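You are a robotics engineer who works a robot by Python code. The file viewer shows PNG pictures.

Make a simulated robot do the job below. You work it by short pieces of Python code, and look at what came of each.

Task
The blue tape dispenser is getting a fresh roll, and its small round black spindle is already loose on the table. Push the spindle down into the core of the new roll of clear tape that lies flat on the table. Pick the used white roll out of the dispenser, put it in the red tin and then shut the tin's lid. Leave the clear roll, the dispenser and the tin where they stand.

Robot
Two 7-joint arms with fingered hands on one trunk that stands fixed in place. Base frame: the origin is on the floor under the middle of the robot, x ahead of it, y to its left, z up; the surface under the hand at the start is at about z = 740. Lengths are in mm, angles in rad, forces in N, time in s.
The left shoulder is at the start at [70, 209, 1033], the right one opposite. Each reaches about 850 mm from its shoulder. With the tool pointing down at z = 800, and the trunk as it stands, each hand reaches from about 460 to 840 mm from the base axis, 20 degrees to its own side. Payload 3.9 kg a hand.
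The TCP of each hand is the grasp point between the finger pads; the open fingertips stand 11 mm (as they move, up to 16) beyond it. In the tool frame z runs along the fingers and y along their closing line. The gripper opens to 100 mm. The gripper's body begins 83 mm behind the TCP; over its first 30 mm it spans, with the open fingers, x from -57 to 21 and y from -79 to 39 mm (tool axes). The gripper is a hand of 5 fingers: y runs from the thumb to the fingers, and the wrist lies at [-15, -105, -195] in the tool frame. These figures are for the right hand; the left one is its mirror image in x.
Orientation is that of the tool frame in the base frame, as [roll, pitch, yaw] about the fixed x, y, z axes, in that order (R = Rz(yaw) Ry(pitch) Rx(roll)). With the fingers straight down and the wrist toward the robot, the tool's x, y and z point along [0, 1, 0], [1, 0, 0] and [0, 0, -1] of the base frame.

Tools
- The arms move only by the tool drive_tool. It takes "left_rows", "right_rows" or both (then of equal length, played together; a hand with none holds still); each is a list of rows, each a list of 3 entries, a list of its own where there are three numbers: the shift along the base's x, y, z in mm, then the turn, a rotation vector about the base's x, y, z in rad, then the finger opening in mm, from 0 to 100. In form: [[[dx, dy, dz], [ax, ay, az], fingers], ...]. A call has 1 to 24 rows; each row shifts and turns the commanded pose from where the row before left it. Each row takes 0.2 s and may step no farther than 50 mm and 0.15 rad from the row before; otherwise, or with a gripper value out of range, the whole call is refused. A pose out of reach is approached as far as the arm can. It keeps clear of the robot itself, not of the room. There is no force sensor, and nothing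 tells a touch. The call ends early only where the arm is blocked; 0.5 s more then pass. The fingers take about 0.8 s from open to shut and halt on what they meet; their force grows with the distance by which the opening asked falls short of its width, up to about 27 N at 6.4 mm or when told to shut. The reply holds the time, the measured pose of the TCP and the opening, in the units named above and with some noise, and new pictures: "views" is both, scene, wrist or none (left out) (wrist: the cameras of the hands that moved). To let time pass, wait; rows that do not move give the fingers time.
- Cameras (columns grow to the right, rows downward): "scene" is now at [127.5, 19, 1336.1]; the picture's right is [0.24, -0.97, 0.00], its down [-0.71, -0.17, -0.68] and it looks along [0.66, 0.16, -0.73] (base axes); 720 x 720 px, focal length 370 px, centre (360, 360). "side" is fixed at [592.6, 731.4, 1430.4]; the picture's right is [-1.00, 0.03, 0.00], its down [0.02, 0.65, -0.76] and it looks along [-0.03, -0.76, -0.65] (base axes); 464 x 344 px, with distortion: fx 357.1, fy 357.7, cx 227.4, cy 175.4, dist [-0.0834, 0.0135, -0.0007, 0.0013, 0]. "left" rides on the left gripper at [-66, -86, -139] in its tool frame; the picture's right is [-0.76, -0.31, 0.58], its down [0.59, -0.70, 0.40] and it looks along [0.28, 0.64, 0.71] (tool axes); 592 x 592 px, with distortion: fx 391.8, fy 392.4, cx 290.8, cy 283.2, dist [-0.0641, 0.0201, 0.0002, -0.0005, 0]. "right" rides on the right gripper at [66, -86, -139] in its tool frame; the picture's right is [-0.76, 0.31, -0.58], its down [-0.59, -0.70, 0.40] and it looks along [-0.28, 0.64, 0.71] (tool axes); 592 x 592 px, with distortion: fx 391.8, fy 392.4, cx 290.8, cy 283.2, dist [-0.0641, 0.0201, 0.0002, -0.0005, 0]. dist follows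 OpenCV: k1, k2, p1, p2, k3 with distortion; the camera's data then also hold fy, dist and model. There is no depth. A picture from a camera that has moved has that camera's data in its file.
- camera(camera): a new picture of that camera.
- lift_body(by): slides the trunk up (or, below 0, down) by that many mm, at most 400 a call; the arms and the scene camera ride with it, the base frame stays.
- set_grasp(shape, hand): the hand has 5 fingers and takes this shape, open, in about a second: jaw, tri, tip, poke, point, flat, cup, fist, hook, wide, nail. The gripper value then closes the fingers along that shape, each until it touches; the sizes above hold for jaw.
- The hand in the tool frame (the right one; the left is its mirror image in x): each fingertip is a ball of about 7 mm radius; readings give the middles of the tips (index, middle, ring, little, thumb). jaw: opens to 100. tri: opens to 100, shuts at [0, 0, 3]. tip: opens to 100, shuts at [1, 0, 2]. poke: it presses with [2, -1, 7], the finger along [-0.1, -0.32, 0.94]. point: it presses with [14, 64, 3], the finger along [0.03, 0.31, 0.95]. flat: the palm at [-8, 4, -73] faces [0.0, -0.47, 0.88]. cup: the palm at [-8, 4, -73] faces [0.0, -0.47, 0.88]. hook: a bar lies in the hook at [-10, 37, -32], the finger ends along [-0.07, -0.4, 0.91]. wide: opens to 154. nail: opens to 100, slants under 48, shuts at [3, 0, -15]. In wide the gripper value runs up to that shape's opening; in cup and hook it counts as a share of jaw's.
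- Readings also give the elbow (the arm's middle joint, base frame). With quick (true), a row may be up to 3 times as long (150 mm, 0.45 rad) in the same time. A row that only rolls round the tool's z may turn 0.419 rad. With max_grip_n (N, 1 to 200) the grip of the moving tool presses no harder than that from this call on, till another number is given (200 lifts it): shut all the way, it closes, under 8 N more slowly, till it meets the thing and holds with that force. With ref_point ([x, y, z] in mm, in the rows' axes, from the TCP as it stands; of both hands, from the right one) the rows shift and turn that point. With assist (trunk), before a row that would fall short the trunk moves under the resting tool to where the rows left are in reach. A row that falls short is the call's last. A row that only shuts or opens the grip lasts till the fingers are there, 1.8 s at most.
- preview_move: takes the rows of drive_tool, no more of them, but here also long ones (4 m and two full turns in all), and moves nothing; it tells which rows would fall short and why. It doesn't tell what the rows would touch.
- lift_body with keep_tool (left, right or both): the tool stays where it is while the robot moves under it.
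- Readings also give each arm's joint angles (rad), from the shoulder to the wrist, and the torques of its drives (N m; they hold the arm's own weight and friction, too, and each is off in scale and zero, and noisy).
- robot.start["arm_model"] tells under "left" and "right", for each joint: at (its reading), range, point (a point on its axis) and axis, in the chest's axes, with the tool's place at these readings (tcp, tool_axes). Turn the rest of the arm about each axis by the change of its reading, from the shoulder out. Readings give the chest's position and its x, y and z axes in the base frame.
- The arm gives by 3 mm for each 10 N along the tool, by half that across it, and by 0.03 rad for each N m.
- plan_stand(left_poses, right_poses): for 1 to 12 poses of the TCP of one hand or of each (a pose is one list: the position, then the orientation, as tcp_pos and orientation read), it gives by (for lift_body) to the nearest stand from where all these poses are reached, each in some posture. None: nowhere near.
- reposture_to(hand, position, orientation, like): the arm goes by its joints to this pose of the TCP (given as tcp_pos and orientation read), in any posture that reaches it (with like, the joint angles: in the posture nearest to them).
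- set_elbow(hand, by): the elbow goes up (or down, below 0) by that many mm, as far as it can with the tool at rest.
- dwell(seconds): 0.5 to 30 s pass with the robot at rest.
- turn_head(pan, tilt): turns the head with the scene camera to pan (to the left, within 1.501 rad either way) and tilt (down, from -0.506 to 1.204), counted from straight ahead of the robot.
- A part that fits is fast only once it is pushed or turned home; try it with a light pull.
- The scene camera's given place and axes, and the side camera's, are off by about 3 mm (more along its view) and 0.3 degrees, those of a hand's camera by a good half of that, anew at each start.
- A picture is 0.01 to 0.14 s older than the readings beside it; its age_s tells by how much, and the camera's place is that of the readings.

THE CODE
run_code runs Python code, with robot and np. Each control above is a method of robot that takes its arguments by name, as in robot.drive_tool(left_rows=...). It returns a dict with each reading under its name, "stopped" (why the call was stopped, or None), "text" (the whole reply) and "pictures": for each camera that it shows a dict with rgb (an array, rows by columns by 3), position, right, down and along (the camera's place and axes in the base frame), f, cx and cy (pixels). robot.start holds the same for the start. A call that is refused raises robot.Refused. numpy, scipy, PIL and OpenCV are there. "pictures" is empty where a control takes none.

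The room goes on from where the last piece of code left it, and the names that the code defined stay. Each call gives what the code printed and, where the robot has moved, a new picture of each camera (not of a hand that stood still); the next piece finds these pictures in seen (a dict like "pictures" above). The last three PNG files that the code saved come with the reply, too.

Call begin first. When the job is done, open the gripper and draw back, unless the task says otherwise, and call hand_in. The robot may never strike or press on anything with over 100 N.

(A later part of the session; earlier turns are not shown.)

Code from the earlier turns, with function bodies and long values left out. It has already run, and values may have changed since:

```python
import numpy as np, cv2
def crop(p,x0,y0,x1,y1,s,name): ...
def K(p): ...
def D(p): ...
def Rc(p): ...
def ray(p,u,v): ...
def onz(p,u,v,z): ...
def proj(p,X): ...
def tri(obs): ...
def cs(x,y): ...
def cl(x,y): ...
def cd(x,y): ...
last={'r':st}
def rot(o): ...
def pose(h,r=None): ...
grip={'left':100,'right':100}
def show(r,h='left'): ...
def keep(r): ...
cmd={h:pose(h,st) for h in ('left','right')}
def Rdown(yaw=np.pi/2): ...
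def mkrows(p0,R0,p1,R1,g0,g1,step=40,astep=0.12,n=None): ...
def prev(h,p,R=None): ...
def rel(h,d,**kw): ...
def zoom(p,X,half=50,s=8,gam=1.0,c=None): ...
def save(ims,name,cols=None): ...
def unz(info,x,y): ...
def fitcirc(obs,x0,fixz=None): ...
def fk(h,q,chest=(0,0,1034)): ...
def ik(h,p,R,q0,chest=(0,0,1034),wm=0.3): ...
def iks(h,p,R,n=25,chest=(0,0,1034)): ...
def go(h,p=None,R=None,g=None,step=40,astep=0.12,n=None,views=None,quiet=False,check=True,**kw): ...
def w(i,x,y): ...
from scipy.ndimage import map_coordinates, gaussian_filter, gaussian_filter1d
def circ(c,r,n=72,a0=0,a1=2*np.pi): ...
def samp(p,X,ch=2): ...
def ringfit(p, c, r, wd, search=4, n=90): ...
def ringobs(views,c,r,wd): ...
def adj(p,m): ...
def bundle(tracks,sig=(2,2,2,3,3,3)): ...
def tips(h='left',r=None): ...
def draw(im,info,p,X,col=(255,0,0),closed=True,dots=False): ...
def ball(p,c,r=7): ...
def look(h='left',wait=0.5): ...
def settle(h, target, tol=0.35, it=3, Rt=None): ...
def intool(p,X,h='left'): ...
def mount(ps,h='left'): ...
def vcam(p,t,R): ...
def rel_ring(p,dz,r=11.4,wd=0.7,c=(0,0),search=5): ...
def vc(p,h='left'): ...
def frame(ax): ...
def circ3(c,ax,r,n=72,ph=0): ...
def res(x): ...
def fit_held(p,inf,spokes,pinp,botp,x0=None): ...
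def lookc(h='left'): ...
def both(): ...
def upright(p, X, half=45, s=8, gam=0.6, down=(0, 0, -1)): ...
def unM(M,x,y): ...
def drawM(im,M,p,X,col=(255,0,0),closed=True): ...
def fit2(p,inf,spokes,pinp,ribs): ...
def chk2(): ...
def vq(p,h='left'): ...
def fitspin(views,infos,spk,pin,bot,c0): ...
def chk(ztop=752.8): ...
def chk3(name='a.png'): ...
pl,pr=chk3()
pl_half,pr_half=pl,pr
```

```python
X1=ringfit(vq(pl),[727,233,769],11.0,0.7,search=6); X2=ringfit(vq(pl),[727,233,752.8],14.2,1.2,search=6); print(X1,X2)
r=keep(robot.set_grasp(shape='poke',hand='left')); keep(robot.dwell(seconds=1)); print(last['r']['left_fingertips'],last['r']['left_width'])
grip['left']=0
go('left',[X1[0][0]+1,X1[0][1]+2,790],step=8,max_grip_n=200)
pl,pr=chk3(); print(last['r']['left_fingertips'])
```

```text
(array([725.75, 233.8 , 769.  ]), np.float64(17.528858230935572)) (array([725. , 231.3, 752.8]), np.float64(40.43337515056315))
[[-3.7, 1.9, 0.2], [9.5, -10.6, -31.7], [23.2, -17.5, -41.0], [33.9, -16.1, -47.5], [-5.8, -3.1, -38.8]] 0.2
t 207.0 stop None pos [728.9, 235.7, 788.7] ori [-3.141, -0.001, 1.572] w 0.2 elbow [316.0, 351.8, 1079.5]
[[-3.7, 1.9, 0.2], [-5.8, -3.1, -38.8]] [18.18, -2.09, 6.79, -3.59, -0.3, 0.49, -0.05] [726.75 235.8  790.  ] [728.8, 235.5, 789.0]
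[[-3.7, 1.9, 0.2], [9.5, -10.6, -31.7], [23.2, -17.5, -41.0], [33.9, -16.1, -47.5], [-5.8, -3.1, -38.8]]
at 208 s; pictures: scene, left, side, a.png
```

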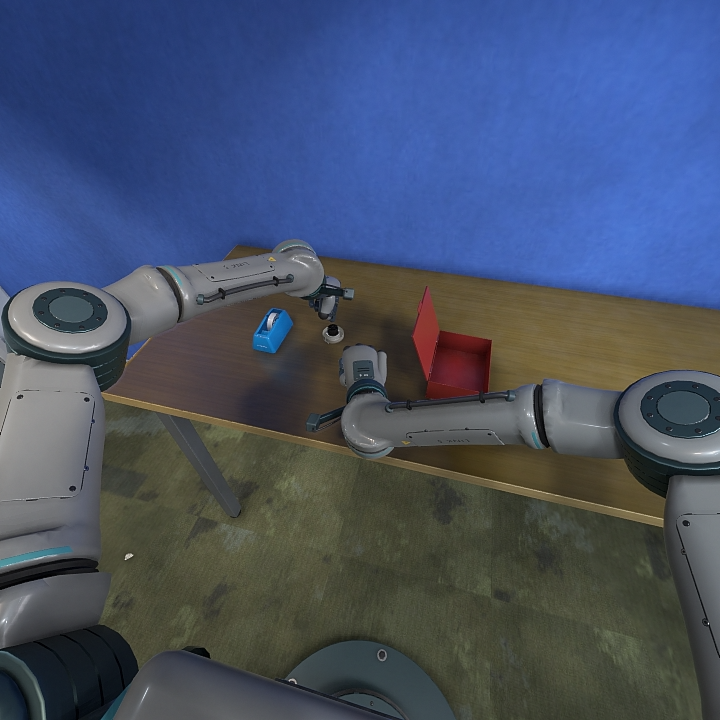

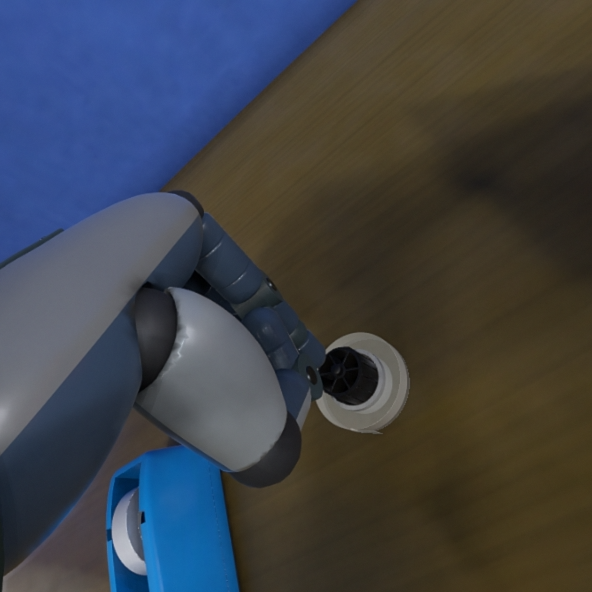

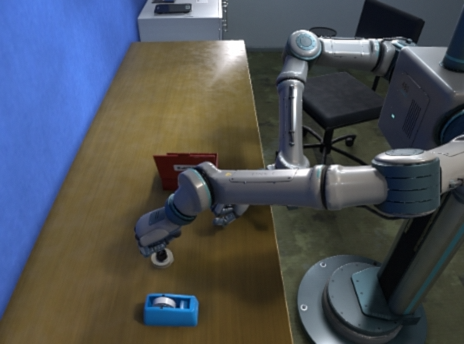

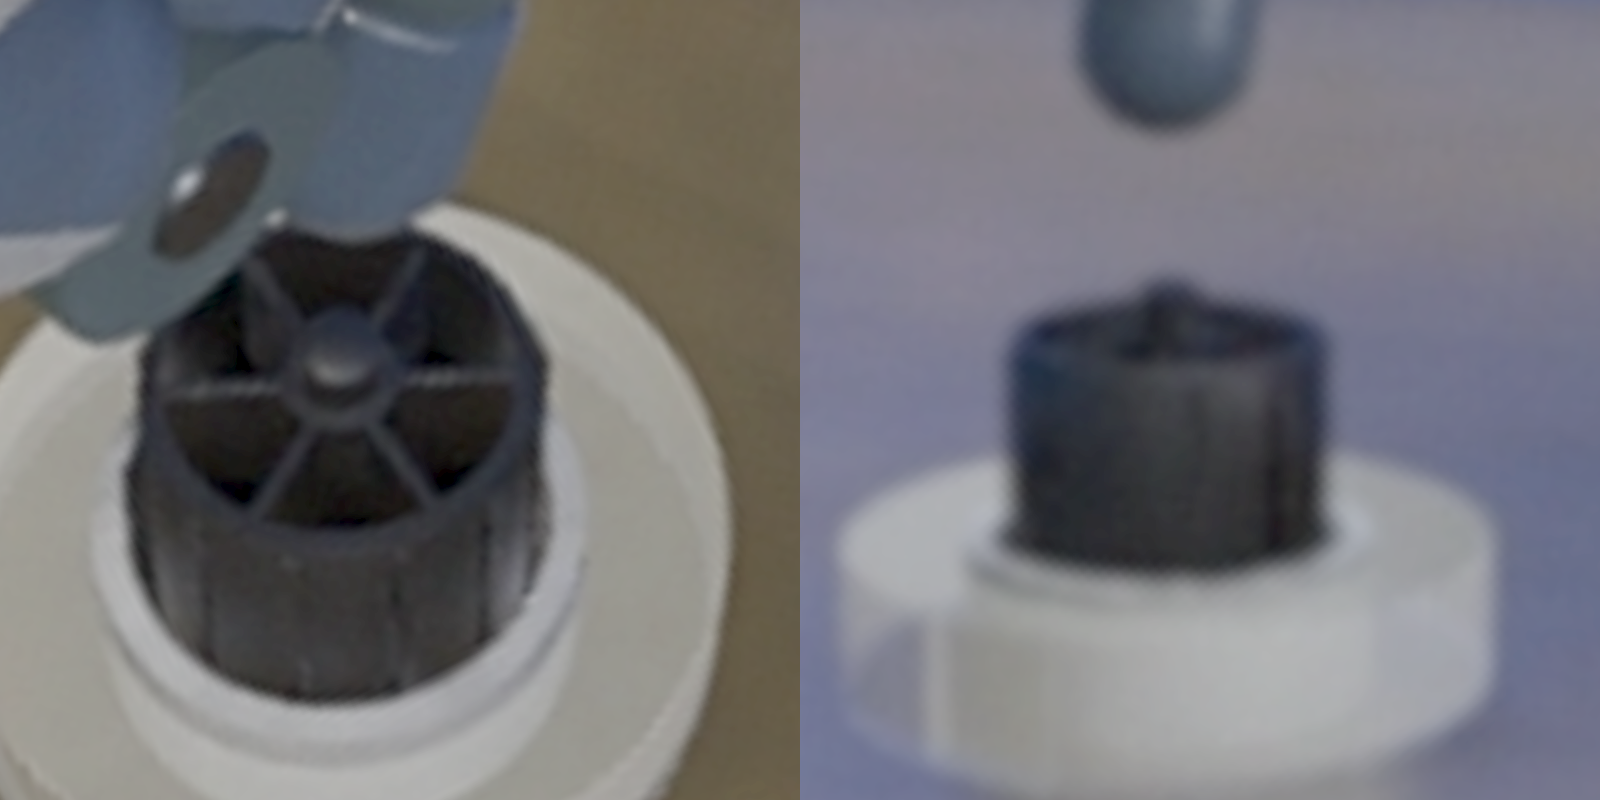

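```python
go('left',[724.4,235.7,781],step=3)
pl,pr=chk3()
```

```text
t 208.6 stop None pos [725.8, 236.2, 780.1] ori [-3.141, 0.001, 1.572] w 0.2 elbow [315.6, 354.8, 1077.3]
[[-3.7, 1.9, 0.2], [-5.8, -3.1, -38.8]] [18.1, -2.55, 6.84, -3.88, -0.23, 0.46, -0.08] [724.4 235.7 781. ] [725.8, 236.0, 780.2]
at 209 s; pictures: scene, left, side, a.png
```

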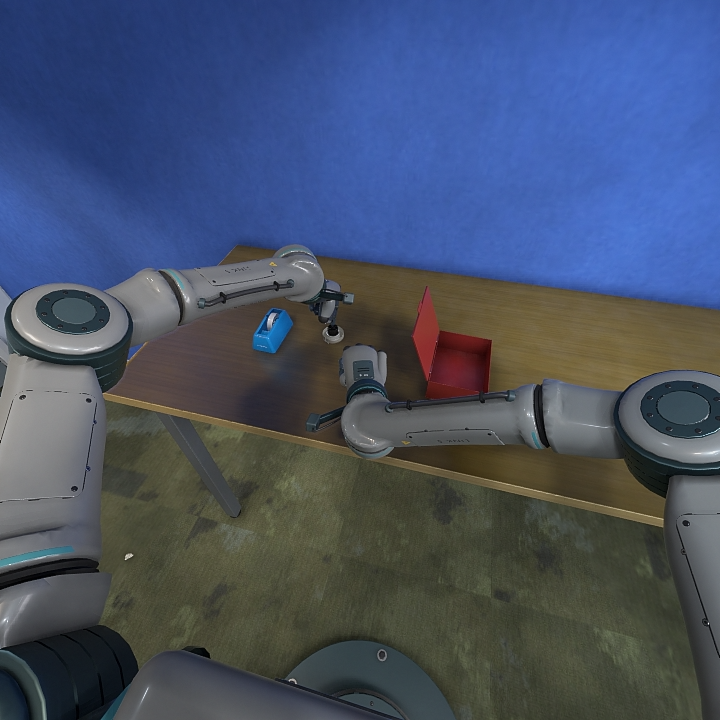

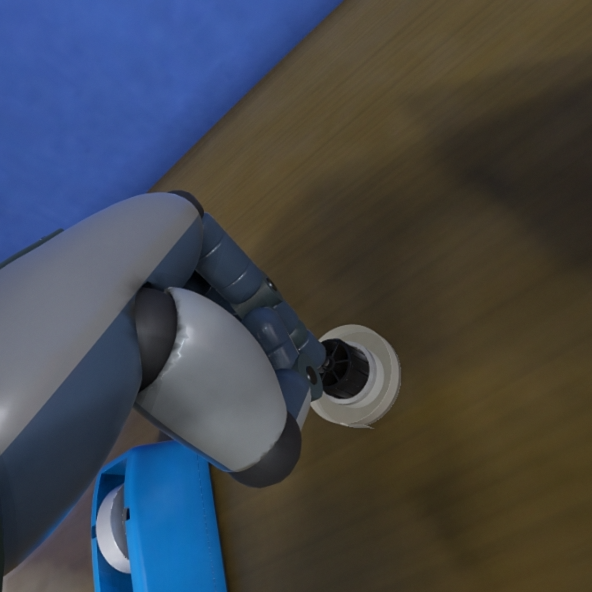

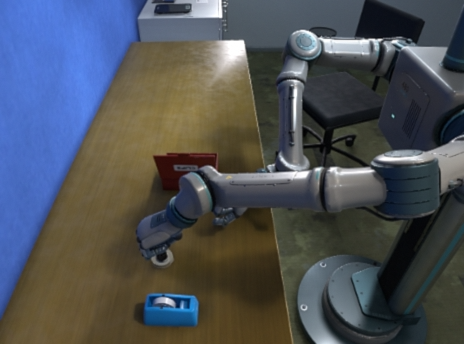

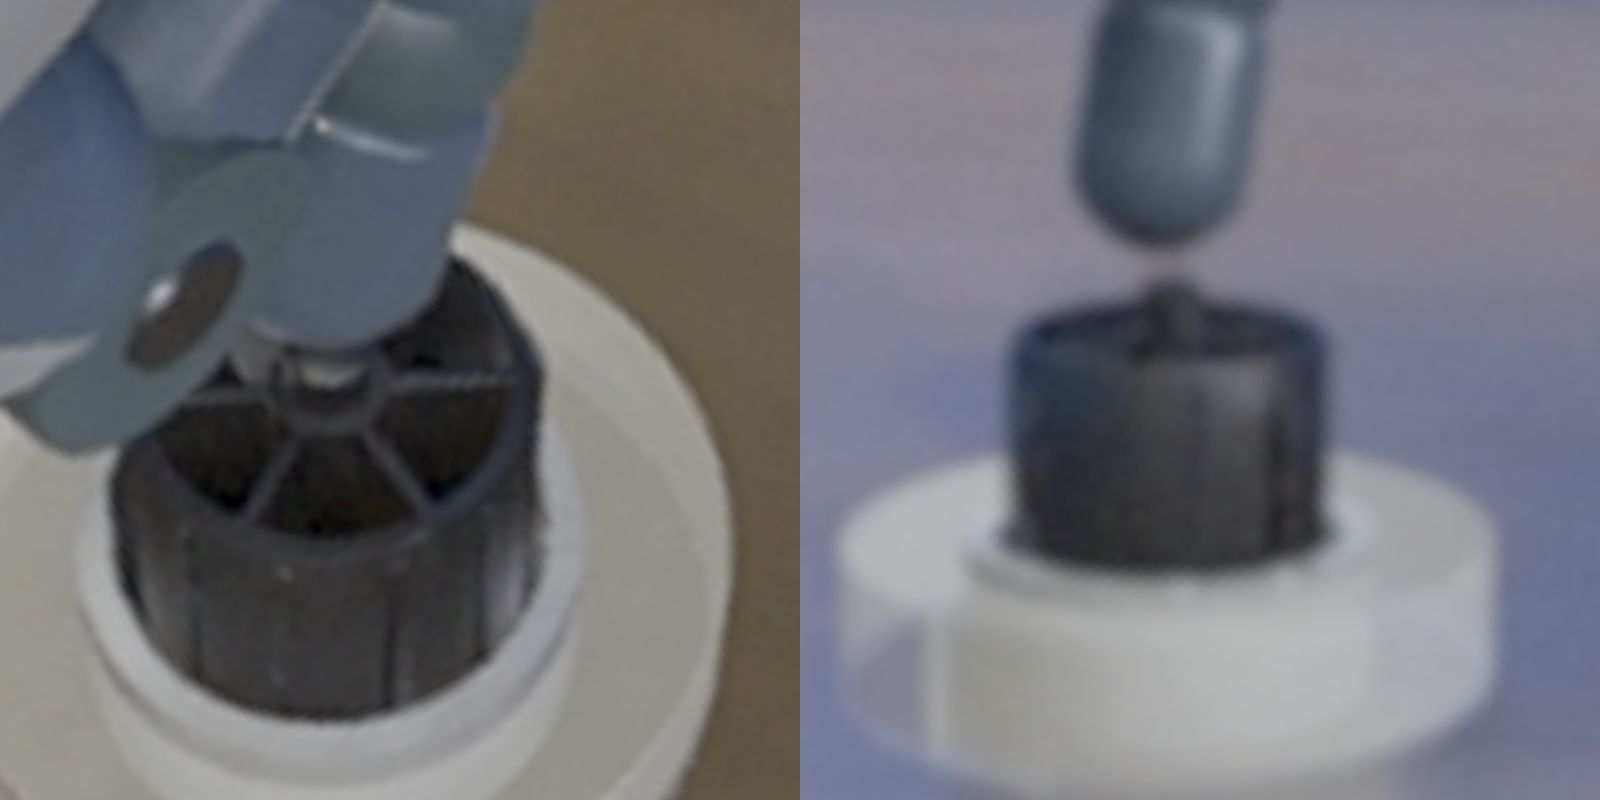

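```python
rel('left',[-0.2,-0.5,-1],n=1); rel('left',[0,0,-4.5],n=6)
pl,pr=chk3()
```

```text
t 209.6 stop None pos [726.6, 235.3, 779.3] ori [-3.141, -0.001, 1.572] w 0.2 elbow [315.6, 354.8, 1077.3]
t 211.1 stop None pos [724.0, 234.2, 777.2] ori [3.141, 0.001, 1.572] w 0.2 elbow [314.6, 352.0, 1077.8]
[[-3.6, 1.3, -0.5], [-5.8, -3.1, -38.8]] [15.96, -2.63, 5.83, -3.29, -0.17, 0.24, -0.1] [724.2 235.2 775.5] [724.1, 234.1, 777.1]
at 212 s; pictures: scene, left, side, a.png
```

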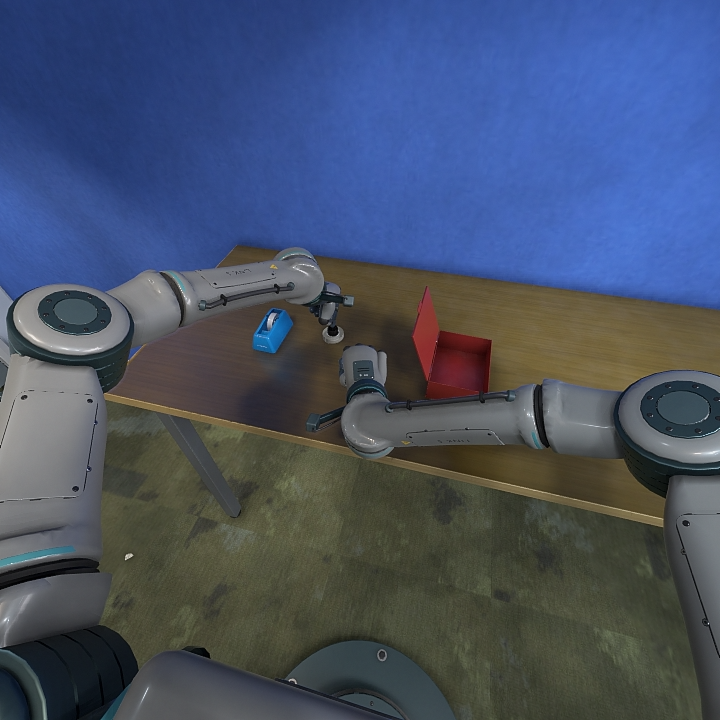

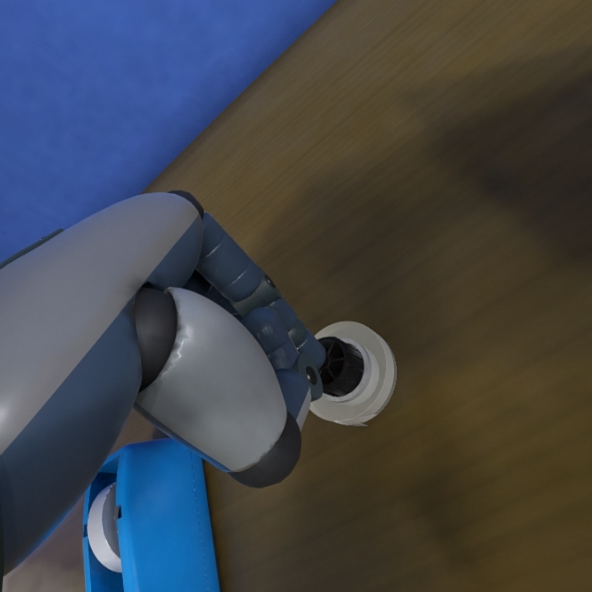

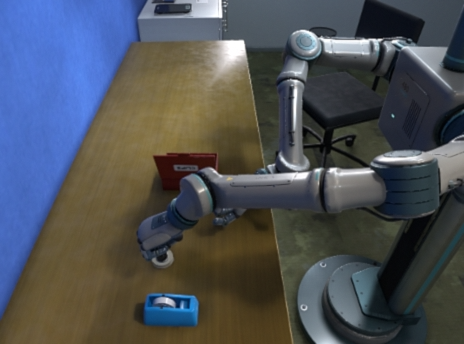

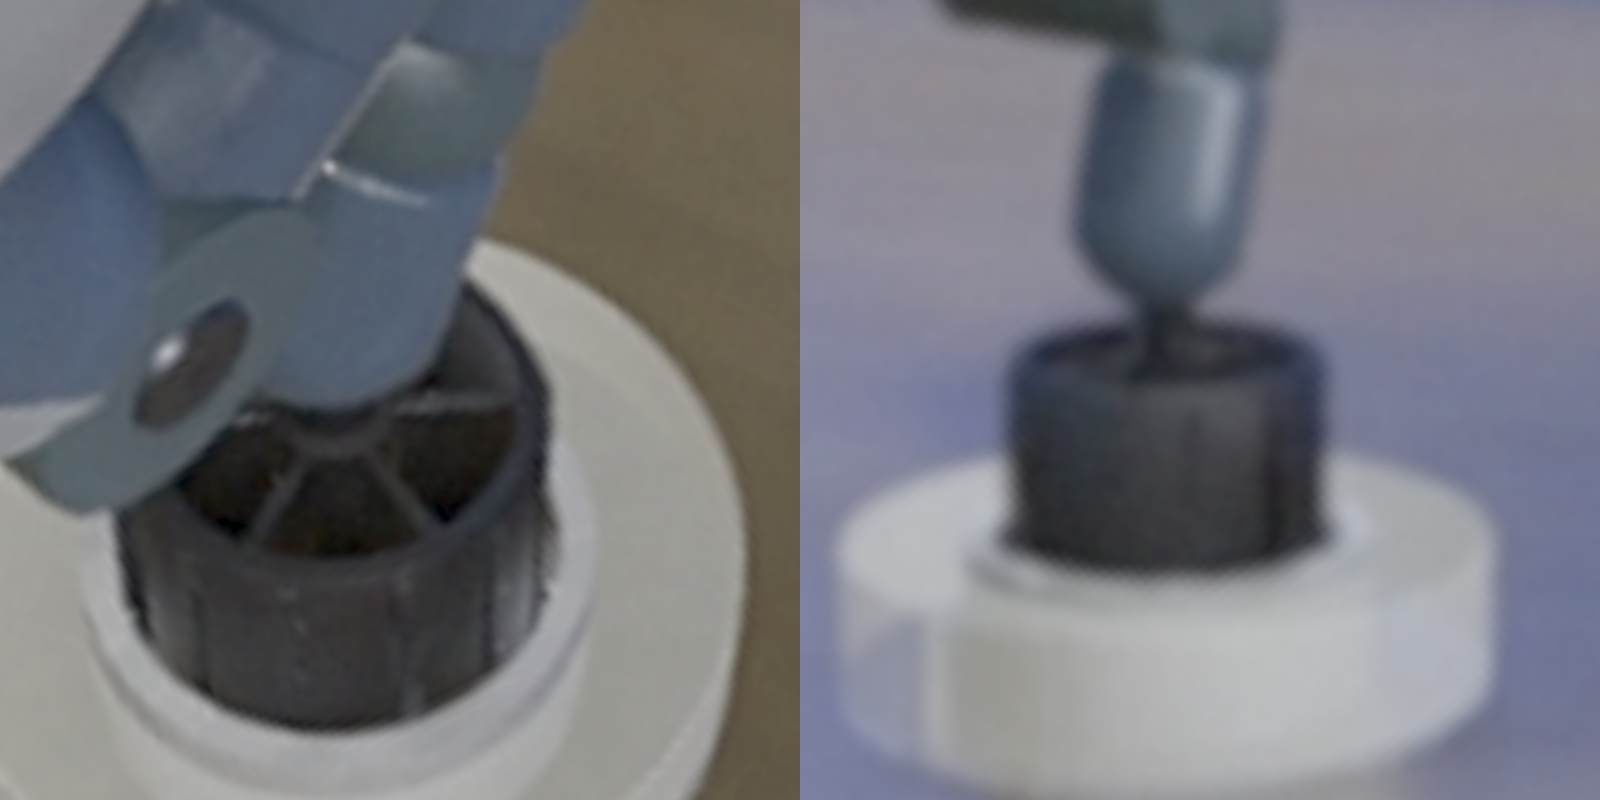

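```python
rel('left',[0,0,-4],n=6)
pl,pr=chk3()
def topedge(pr):
    im,M=upright(pr,[732,231,760],40,10); g=im[...,2].astype(float); out=[]
    for xx in (250,490):
        c=g[250:480,xx-8:xx+8].mean(1); d=gaussian_filter1d(c,4,order=1); out.append(250+int(np.argmin(d)))
    return out
print(topedge(pr_half),topedge(pr))
```

```text
t 213.1 stop None pos [726.0, 234.1, 774.6] ori [3.138, 0.001, 1.572] w 0.2 elbow [317.7, 351.9, 1077.5]
[[-2.1, -0.7, -0.9], [-5.8, -3.1, -38.8]] [13.89, -2.49, 4.55, -2.38, -0.01, -0.08, -0.15] [724.2 235.2 771.5] [726.0, 234.2, 774.3]
[317, 317] [339, 335]
at 214 s; pictures: scene, side, a.png
```

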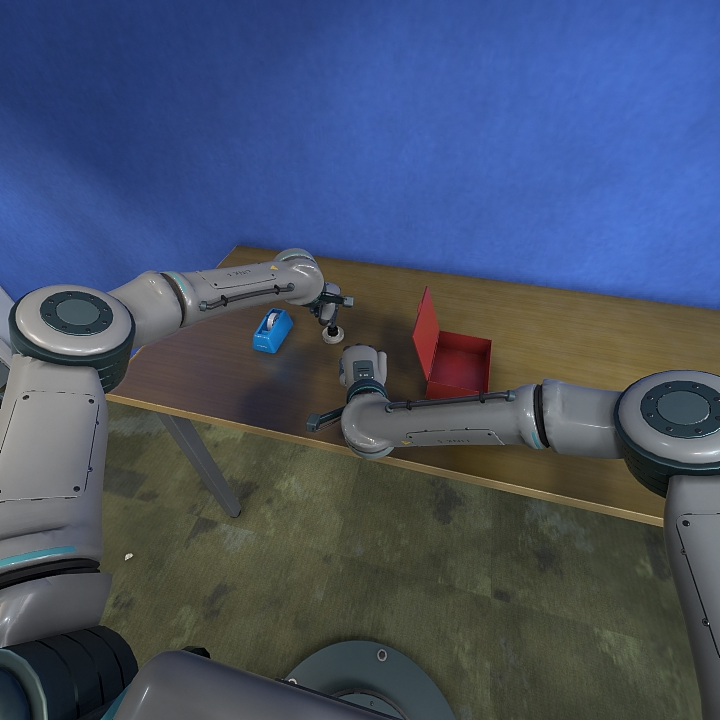

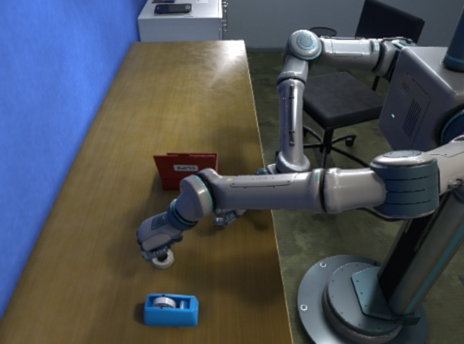

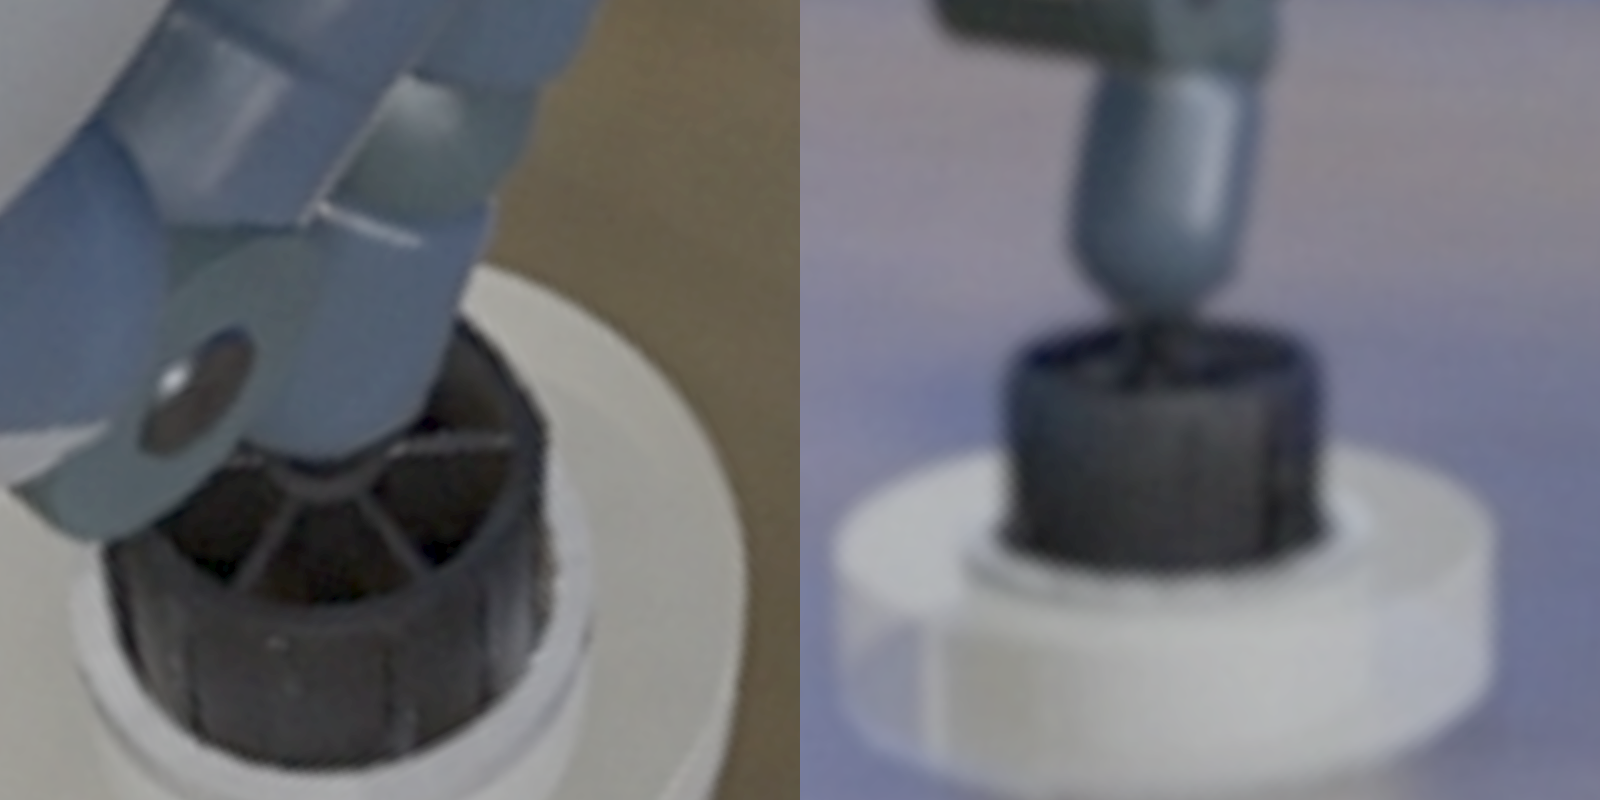

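```python
rel('left',[0,0,9],n=9); rel('left',[0,3,25],step=10)
pl,pr=chk3(); print(topedge(pr_half),topedge(pr)); pr_1=pr
X2=ringfit(vq(pl),[726,233,752.8],14.2,1.2,search=4);print(X2)
for z in (765,766,767,768): print(ringfit(vq(pl),[726,233,z],11.0,0.7,search=4))
```

```text
t 215.8 stop None pos [724.3, 234.9, 778.6] ori [3.14, -0.001, 1.572] w 0.2 elbow [317.2, 353.5, 1077.9]
t 216.8 stop None pos [724.1, 237.1, 803.8] ori [3.14, 0.0, 1.572] w 0.2 elbow [310.2, 357.4, 1090.5]
[[-2.8, 1.4, 0.2], [-5.8, -3.1, -38.8]] [17.36, -3.09, 6.91, -4.09, -0.28, 0.47, -0.08] [724.2 238.2 805.5] [724.2, 237.4, 803.6]
[317, 317] [345, 341]
(array([724. , 231.1, 752.8]), np.float64(33.519589044857106))
(array([725.25, 232.3 , 765.  ]), np.float64(14.853998179143835))
(array([723.9 , 232.65, 766.  ]), np.float64(14.867373124152406))
(array([723.4 , 232.25, 767.  ]), np.float64(15.171963569736171))
(array([722.85, 231.9 , 768.  ]), np.float64(15.576812717358916))
at 217 s; pictures: scene, left, side, a.png
```

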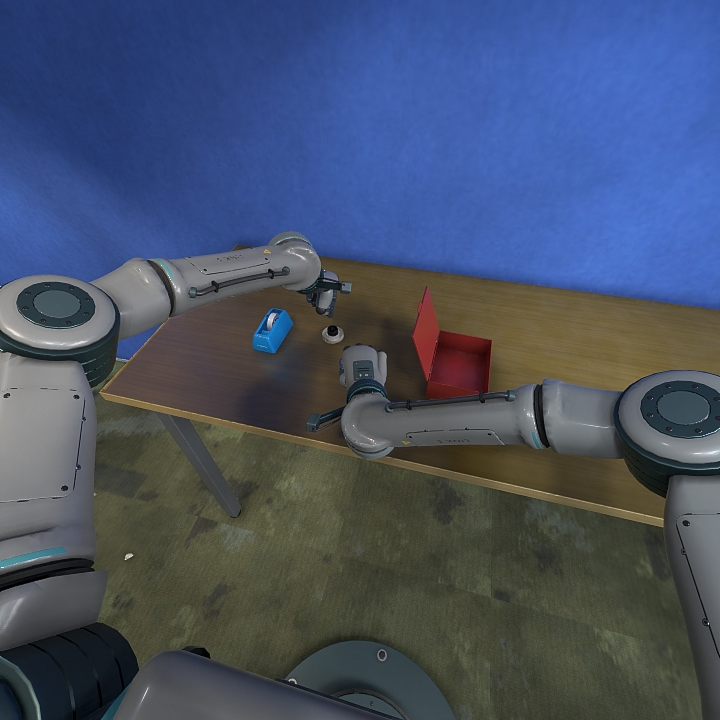

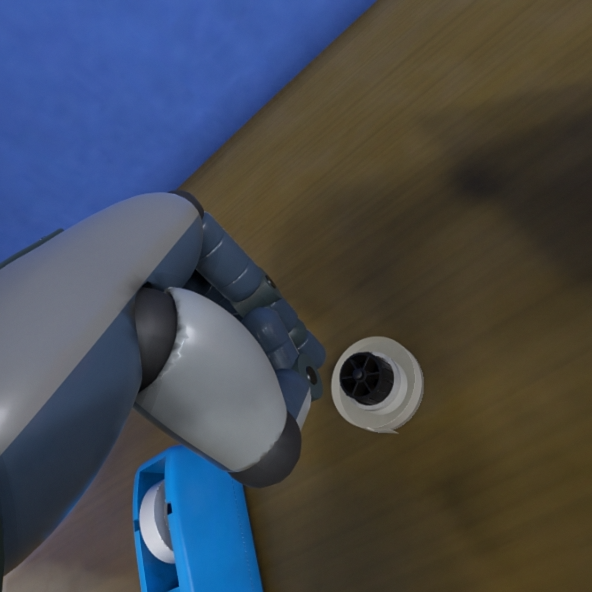

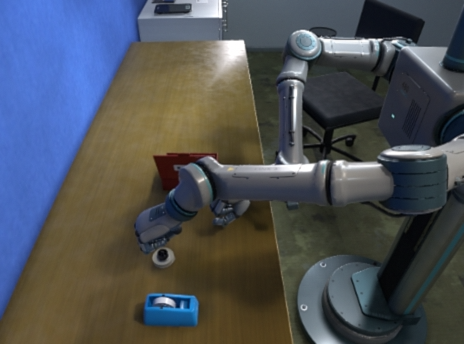

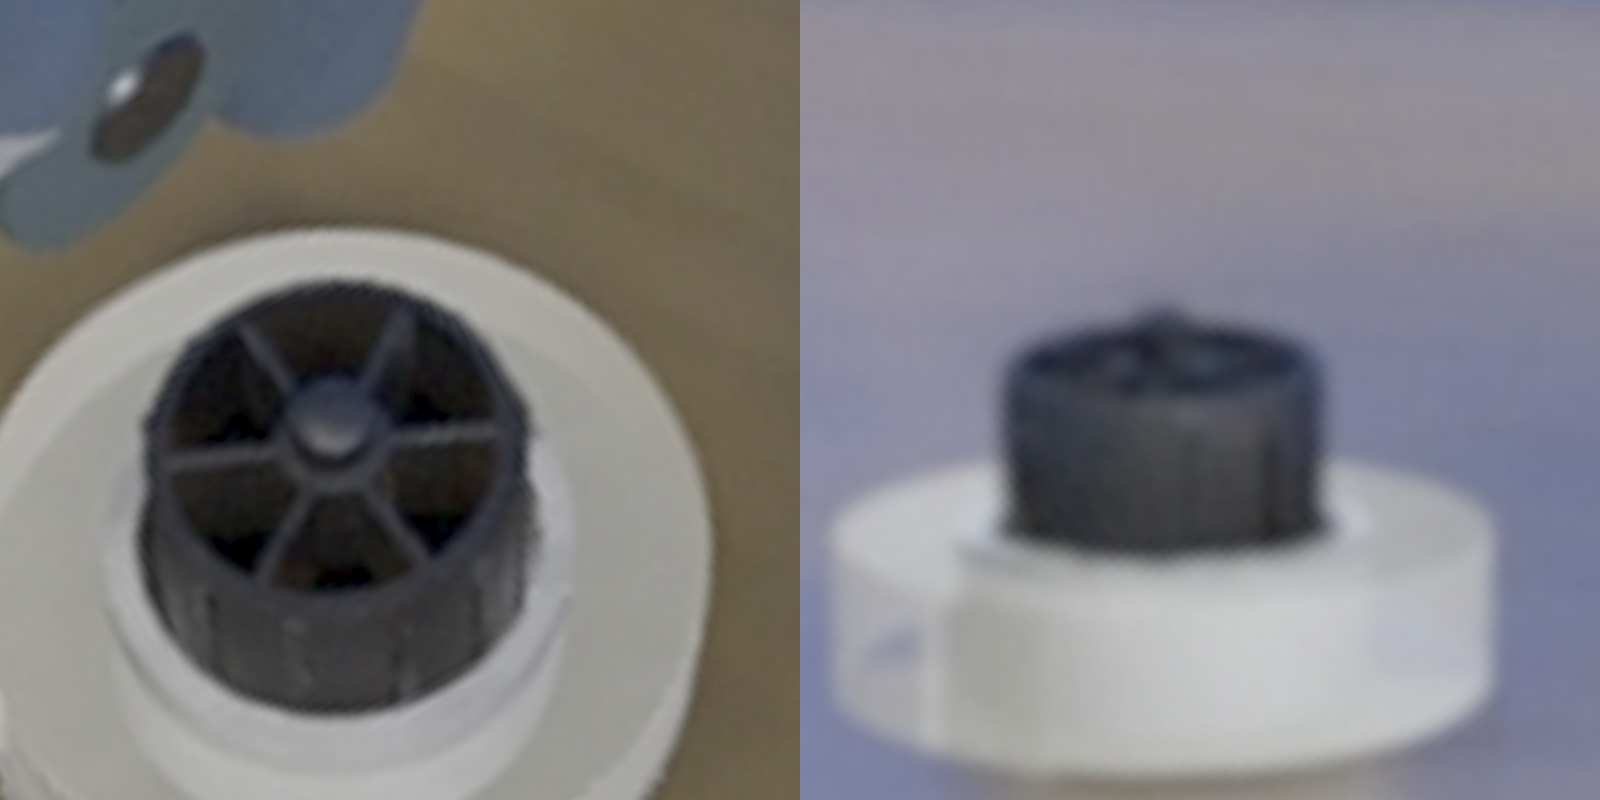

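```python
r=keep(robot.set_grasp(shape='tip',hand='left')); grip['left']=100
go('left',[725,233.2,800],g=46,n=4); keep(robot.dwell(seconds=0.5))
go('left',[725,233.2,768],step=6)
pl,pr=chk3(); print(rel_ring(pl,-1.3,r=11.0))
```

```text
t 219.5 stop None pos [726.0, 232.5, 799.4] ori [-3.141, -0.001, 1.572] w 52.8 elbow [316.9, 351.8, 1088.7]
t 221.6 stop None pos [725.4, 233.3, 767.5] ori [-3.141, -0.001, 1.572] w 45.6 elbow [318.0, 350.3, 1079.4]
[[-0.2, 29.6, 4.1], [-0.2, -31.0, 3.2]] [18.3, -2.08, 6.7, -3.94, -0.22, 0.44, -0.07] [725.  233.2 768. ] [725.4, 233.5, 767.7]
(array([-1.5, -1. , -1.3]), np.float64(22.16569804626298))
at 222 s; pictures: scene, left, side, a.png
```

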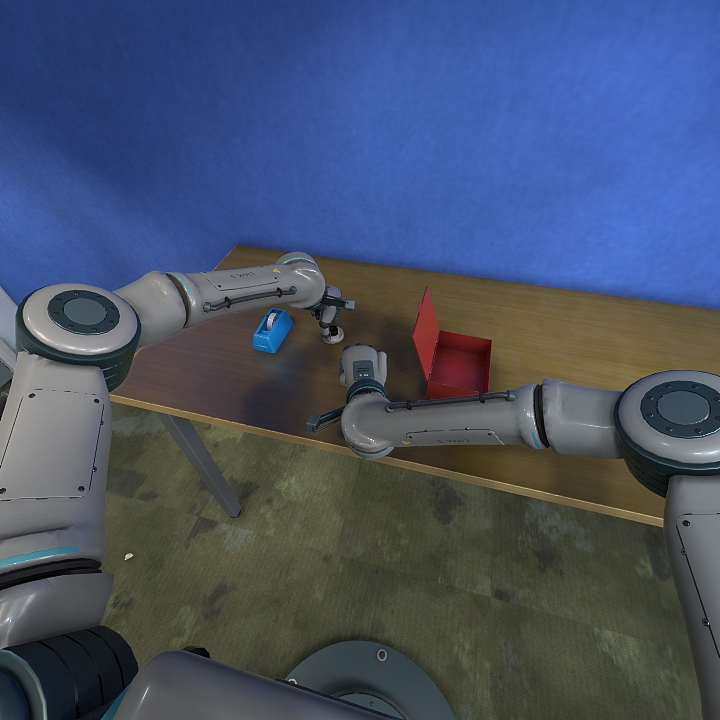

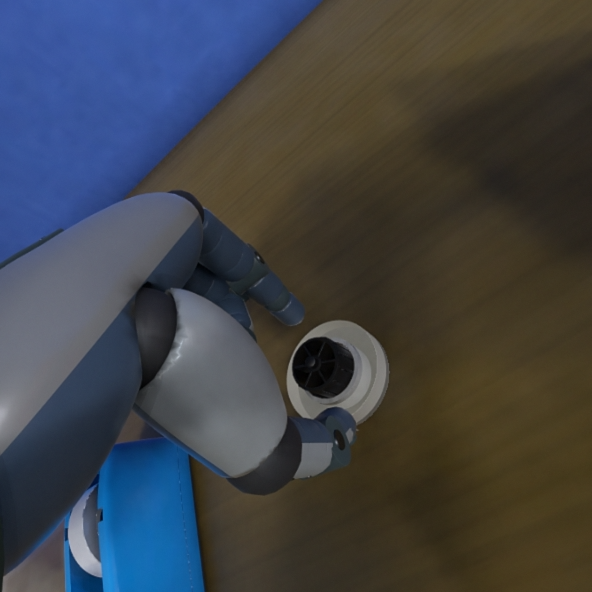

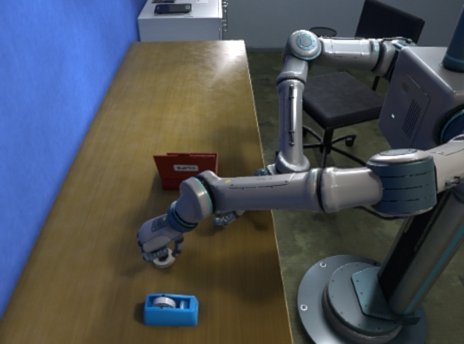

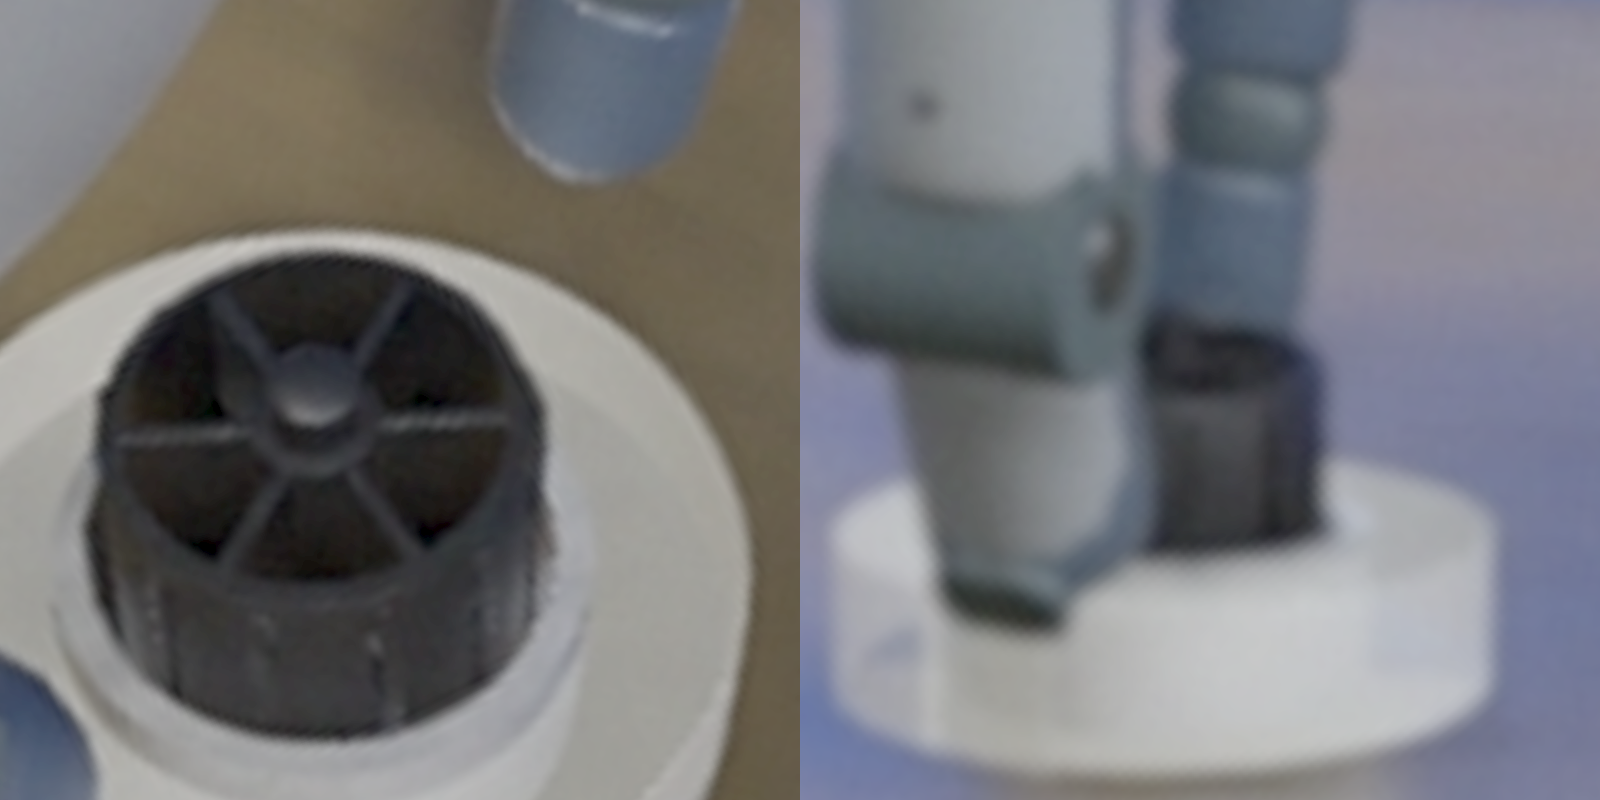

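```python
rel('left',[-0.5,-0.4,0.3],n=1)
go('left',g=0,n=1,max_grip_n=4); keep(robot.dwell(seconds=0.7)); chk3('a.png')
rel('left',[0,0,5],n=4)
pl,pr=chk3('b.png')
```

```text
t 222.8 stop None pos [725.8, 232.0, 767.3] ori [-3.141, -0.001, 1.572] w 45.6 elbow [316.7, 348.2, 1077.8]
t 224.3 stop None pos [725.7, 231.9, 767.4] ori [3.14, -0.001, 1.572] w 25.6 elbow [316.3, 349.0, 1076.8]
[[-0.5, 16.6, 3.8], [-0.2, -18.4, 2.5]] [17.63, -2.49, 6.56, -3.88, -0.23, 0.44, -0.07] [724.5 232.8 768.3] [725.6, 232.0, 767.6]
t 226.5 stop None pos [724.4, 232.5, 772.5] ori [3.14, 0.0, 1.572] w 23.2 elbow [317.1, 346.3, 1080.7]
[[-0.5, 16.6, 3.8], [-0.2, -18.4, 2.5]] [17.68, -2.78, 6.67, -4.11, -0.25, 0.48, -0.06] [724.5 232.8 773.3] [724.4, 232.3, 772.5]
at 227 s; pictures: scene, left, side, a.png, b.png
```

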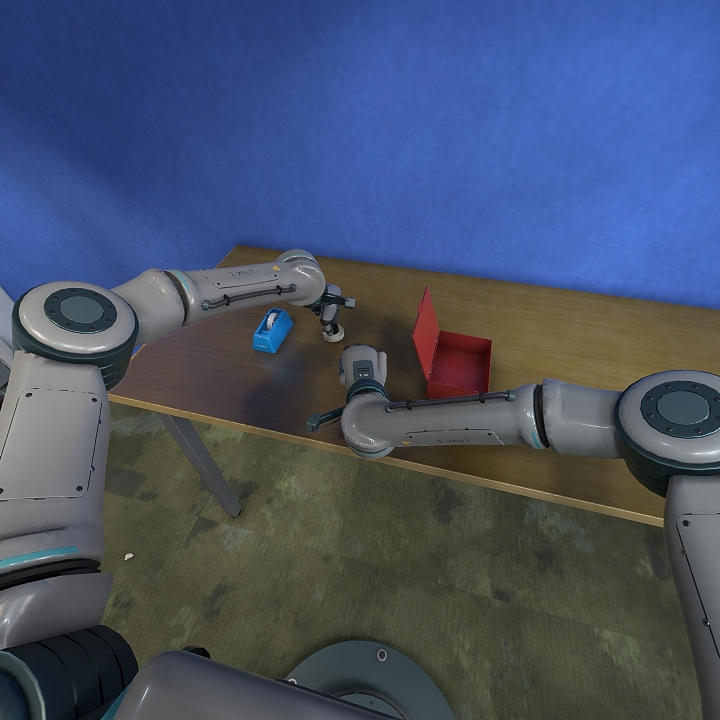

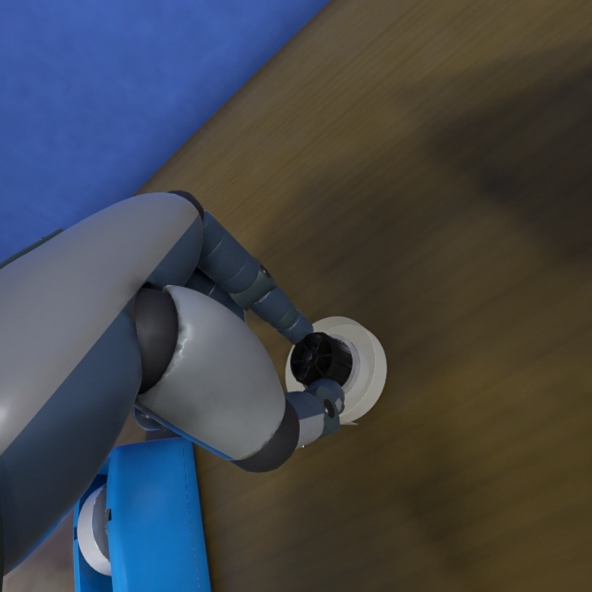

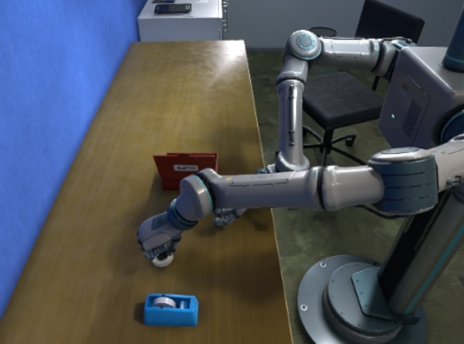

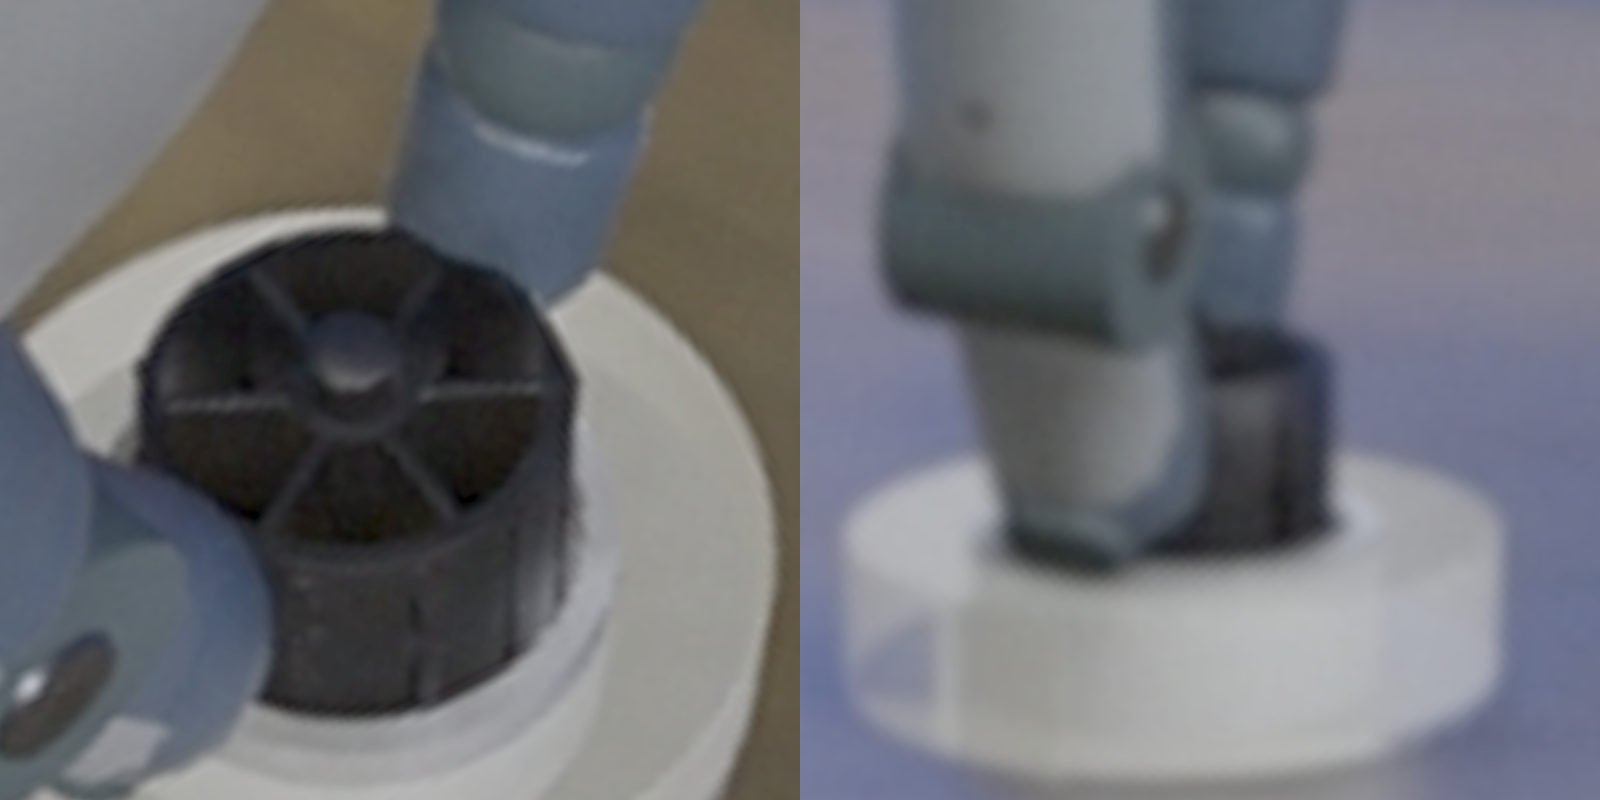

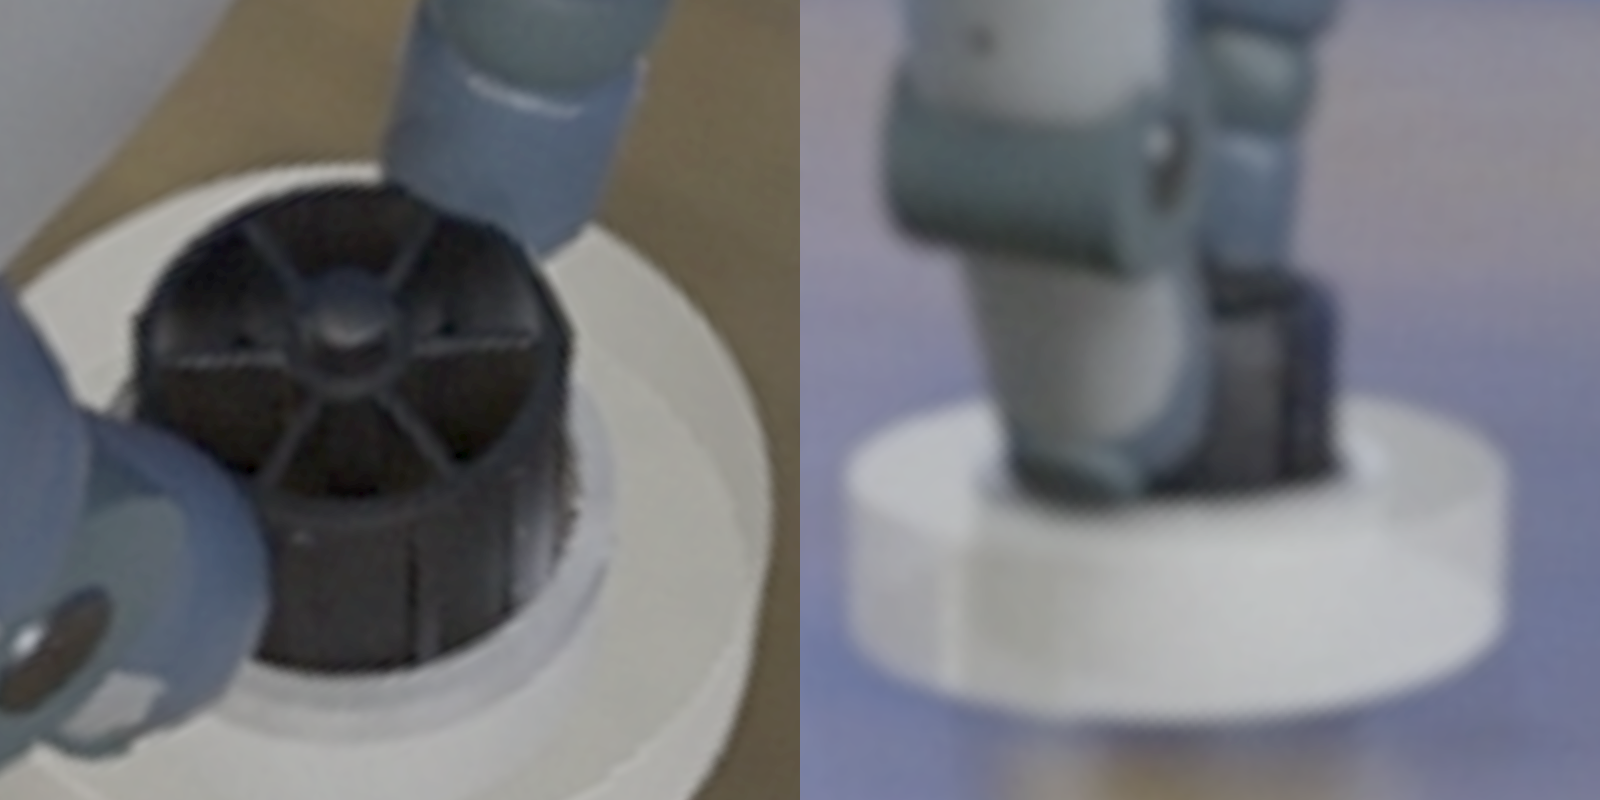

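```python
rel('left',[7,-0.3,0],n=4); rel('left',[0,0,-5.2],n=5); keep(robot.dwell(seconds=0.5))
go('left',g=29,n=1); keep(robot.dwell(seconds=0.7))
pl,pr=chk3(); print(last['r']['left_width'])
```

```text
t 228.1 stop None pos [732.2, 231.6, 771.1] ori [-3.141, 0.0, 1.572] w 23.2 elbow [324.5, 341.7, 1076.9]
t 229.4 stop None pos [733.2, 233.0, 767.0] ori [3.14, -0.001, 1.572] w 23.2 elbow [322.5, 340.9, 1073.4]
t 231.4 stop None pos [733.1, 233.0, 766.8] ori [-3.141, -0.001, 1.572] w 26.0 elbow [322.5, 340.9, 1073.4]
[[-0.5, 21.6, 3.8], [-0.1, -21.6, 3.7]] [18.08, -2.3, 6.34, -4.06, -0.25, 0.49, -0.08] [731.5 232.5 768.1] [733.1, 233.0, 766.8]
26.4
at 233 s; pictures: scene, left, side, a.png
```

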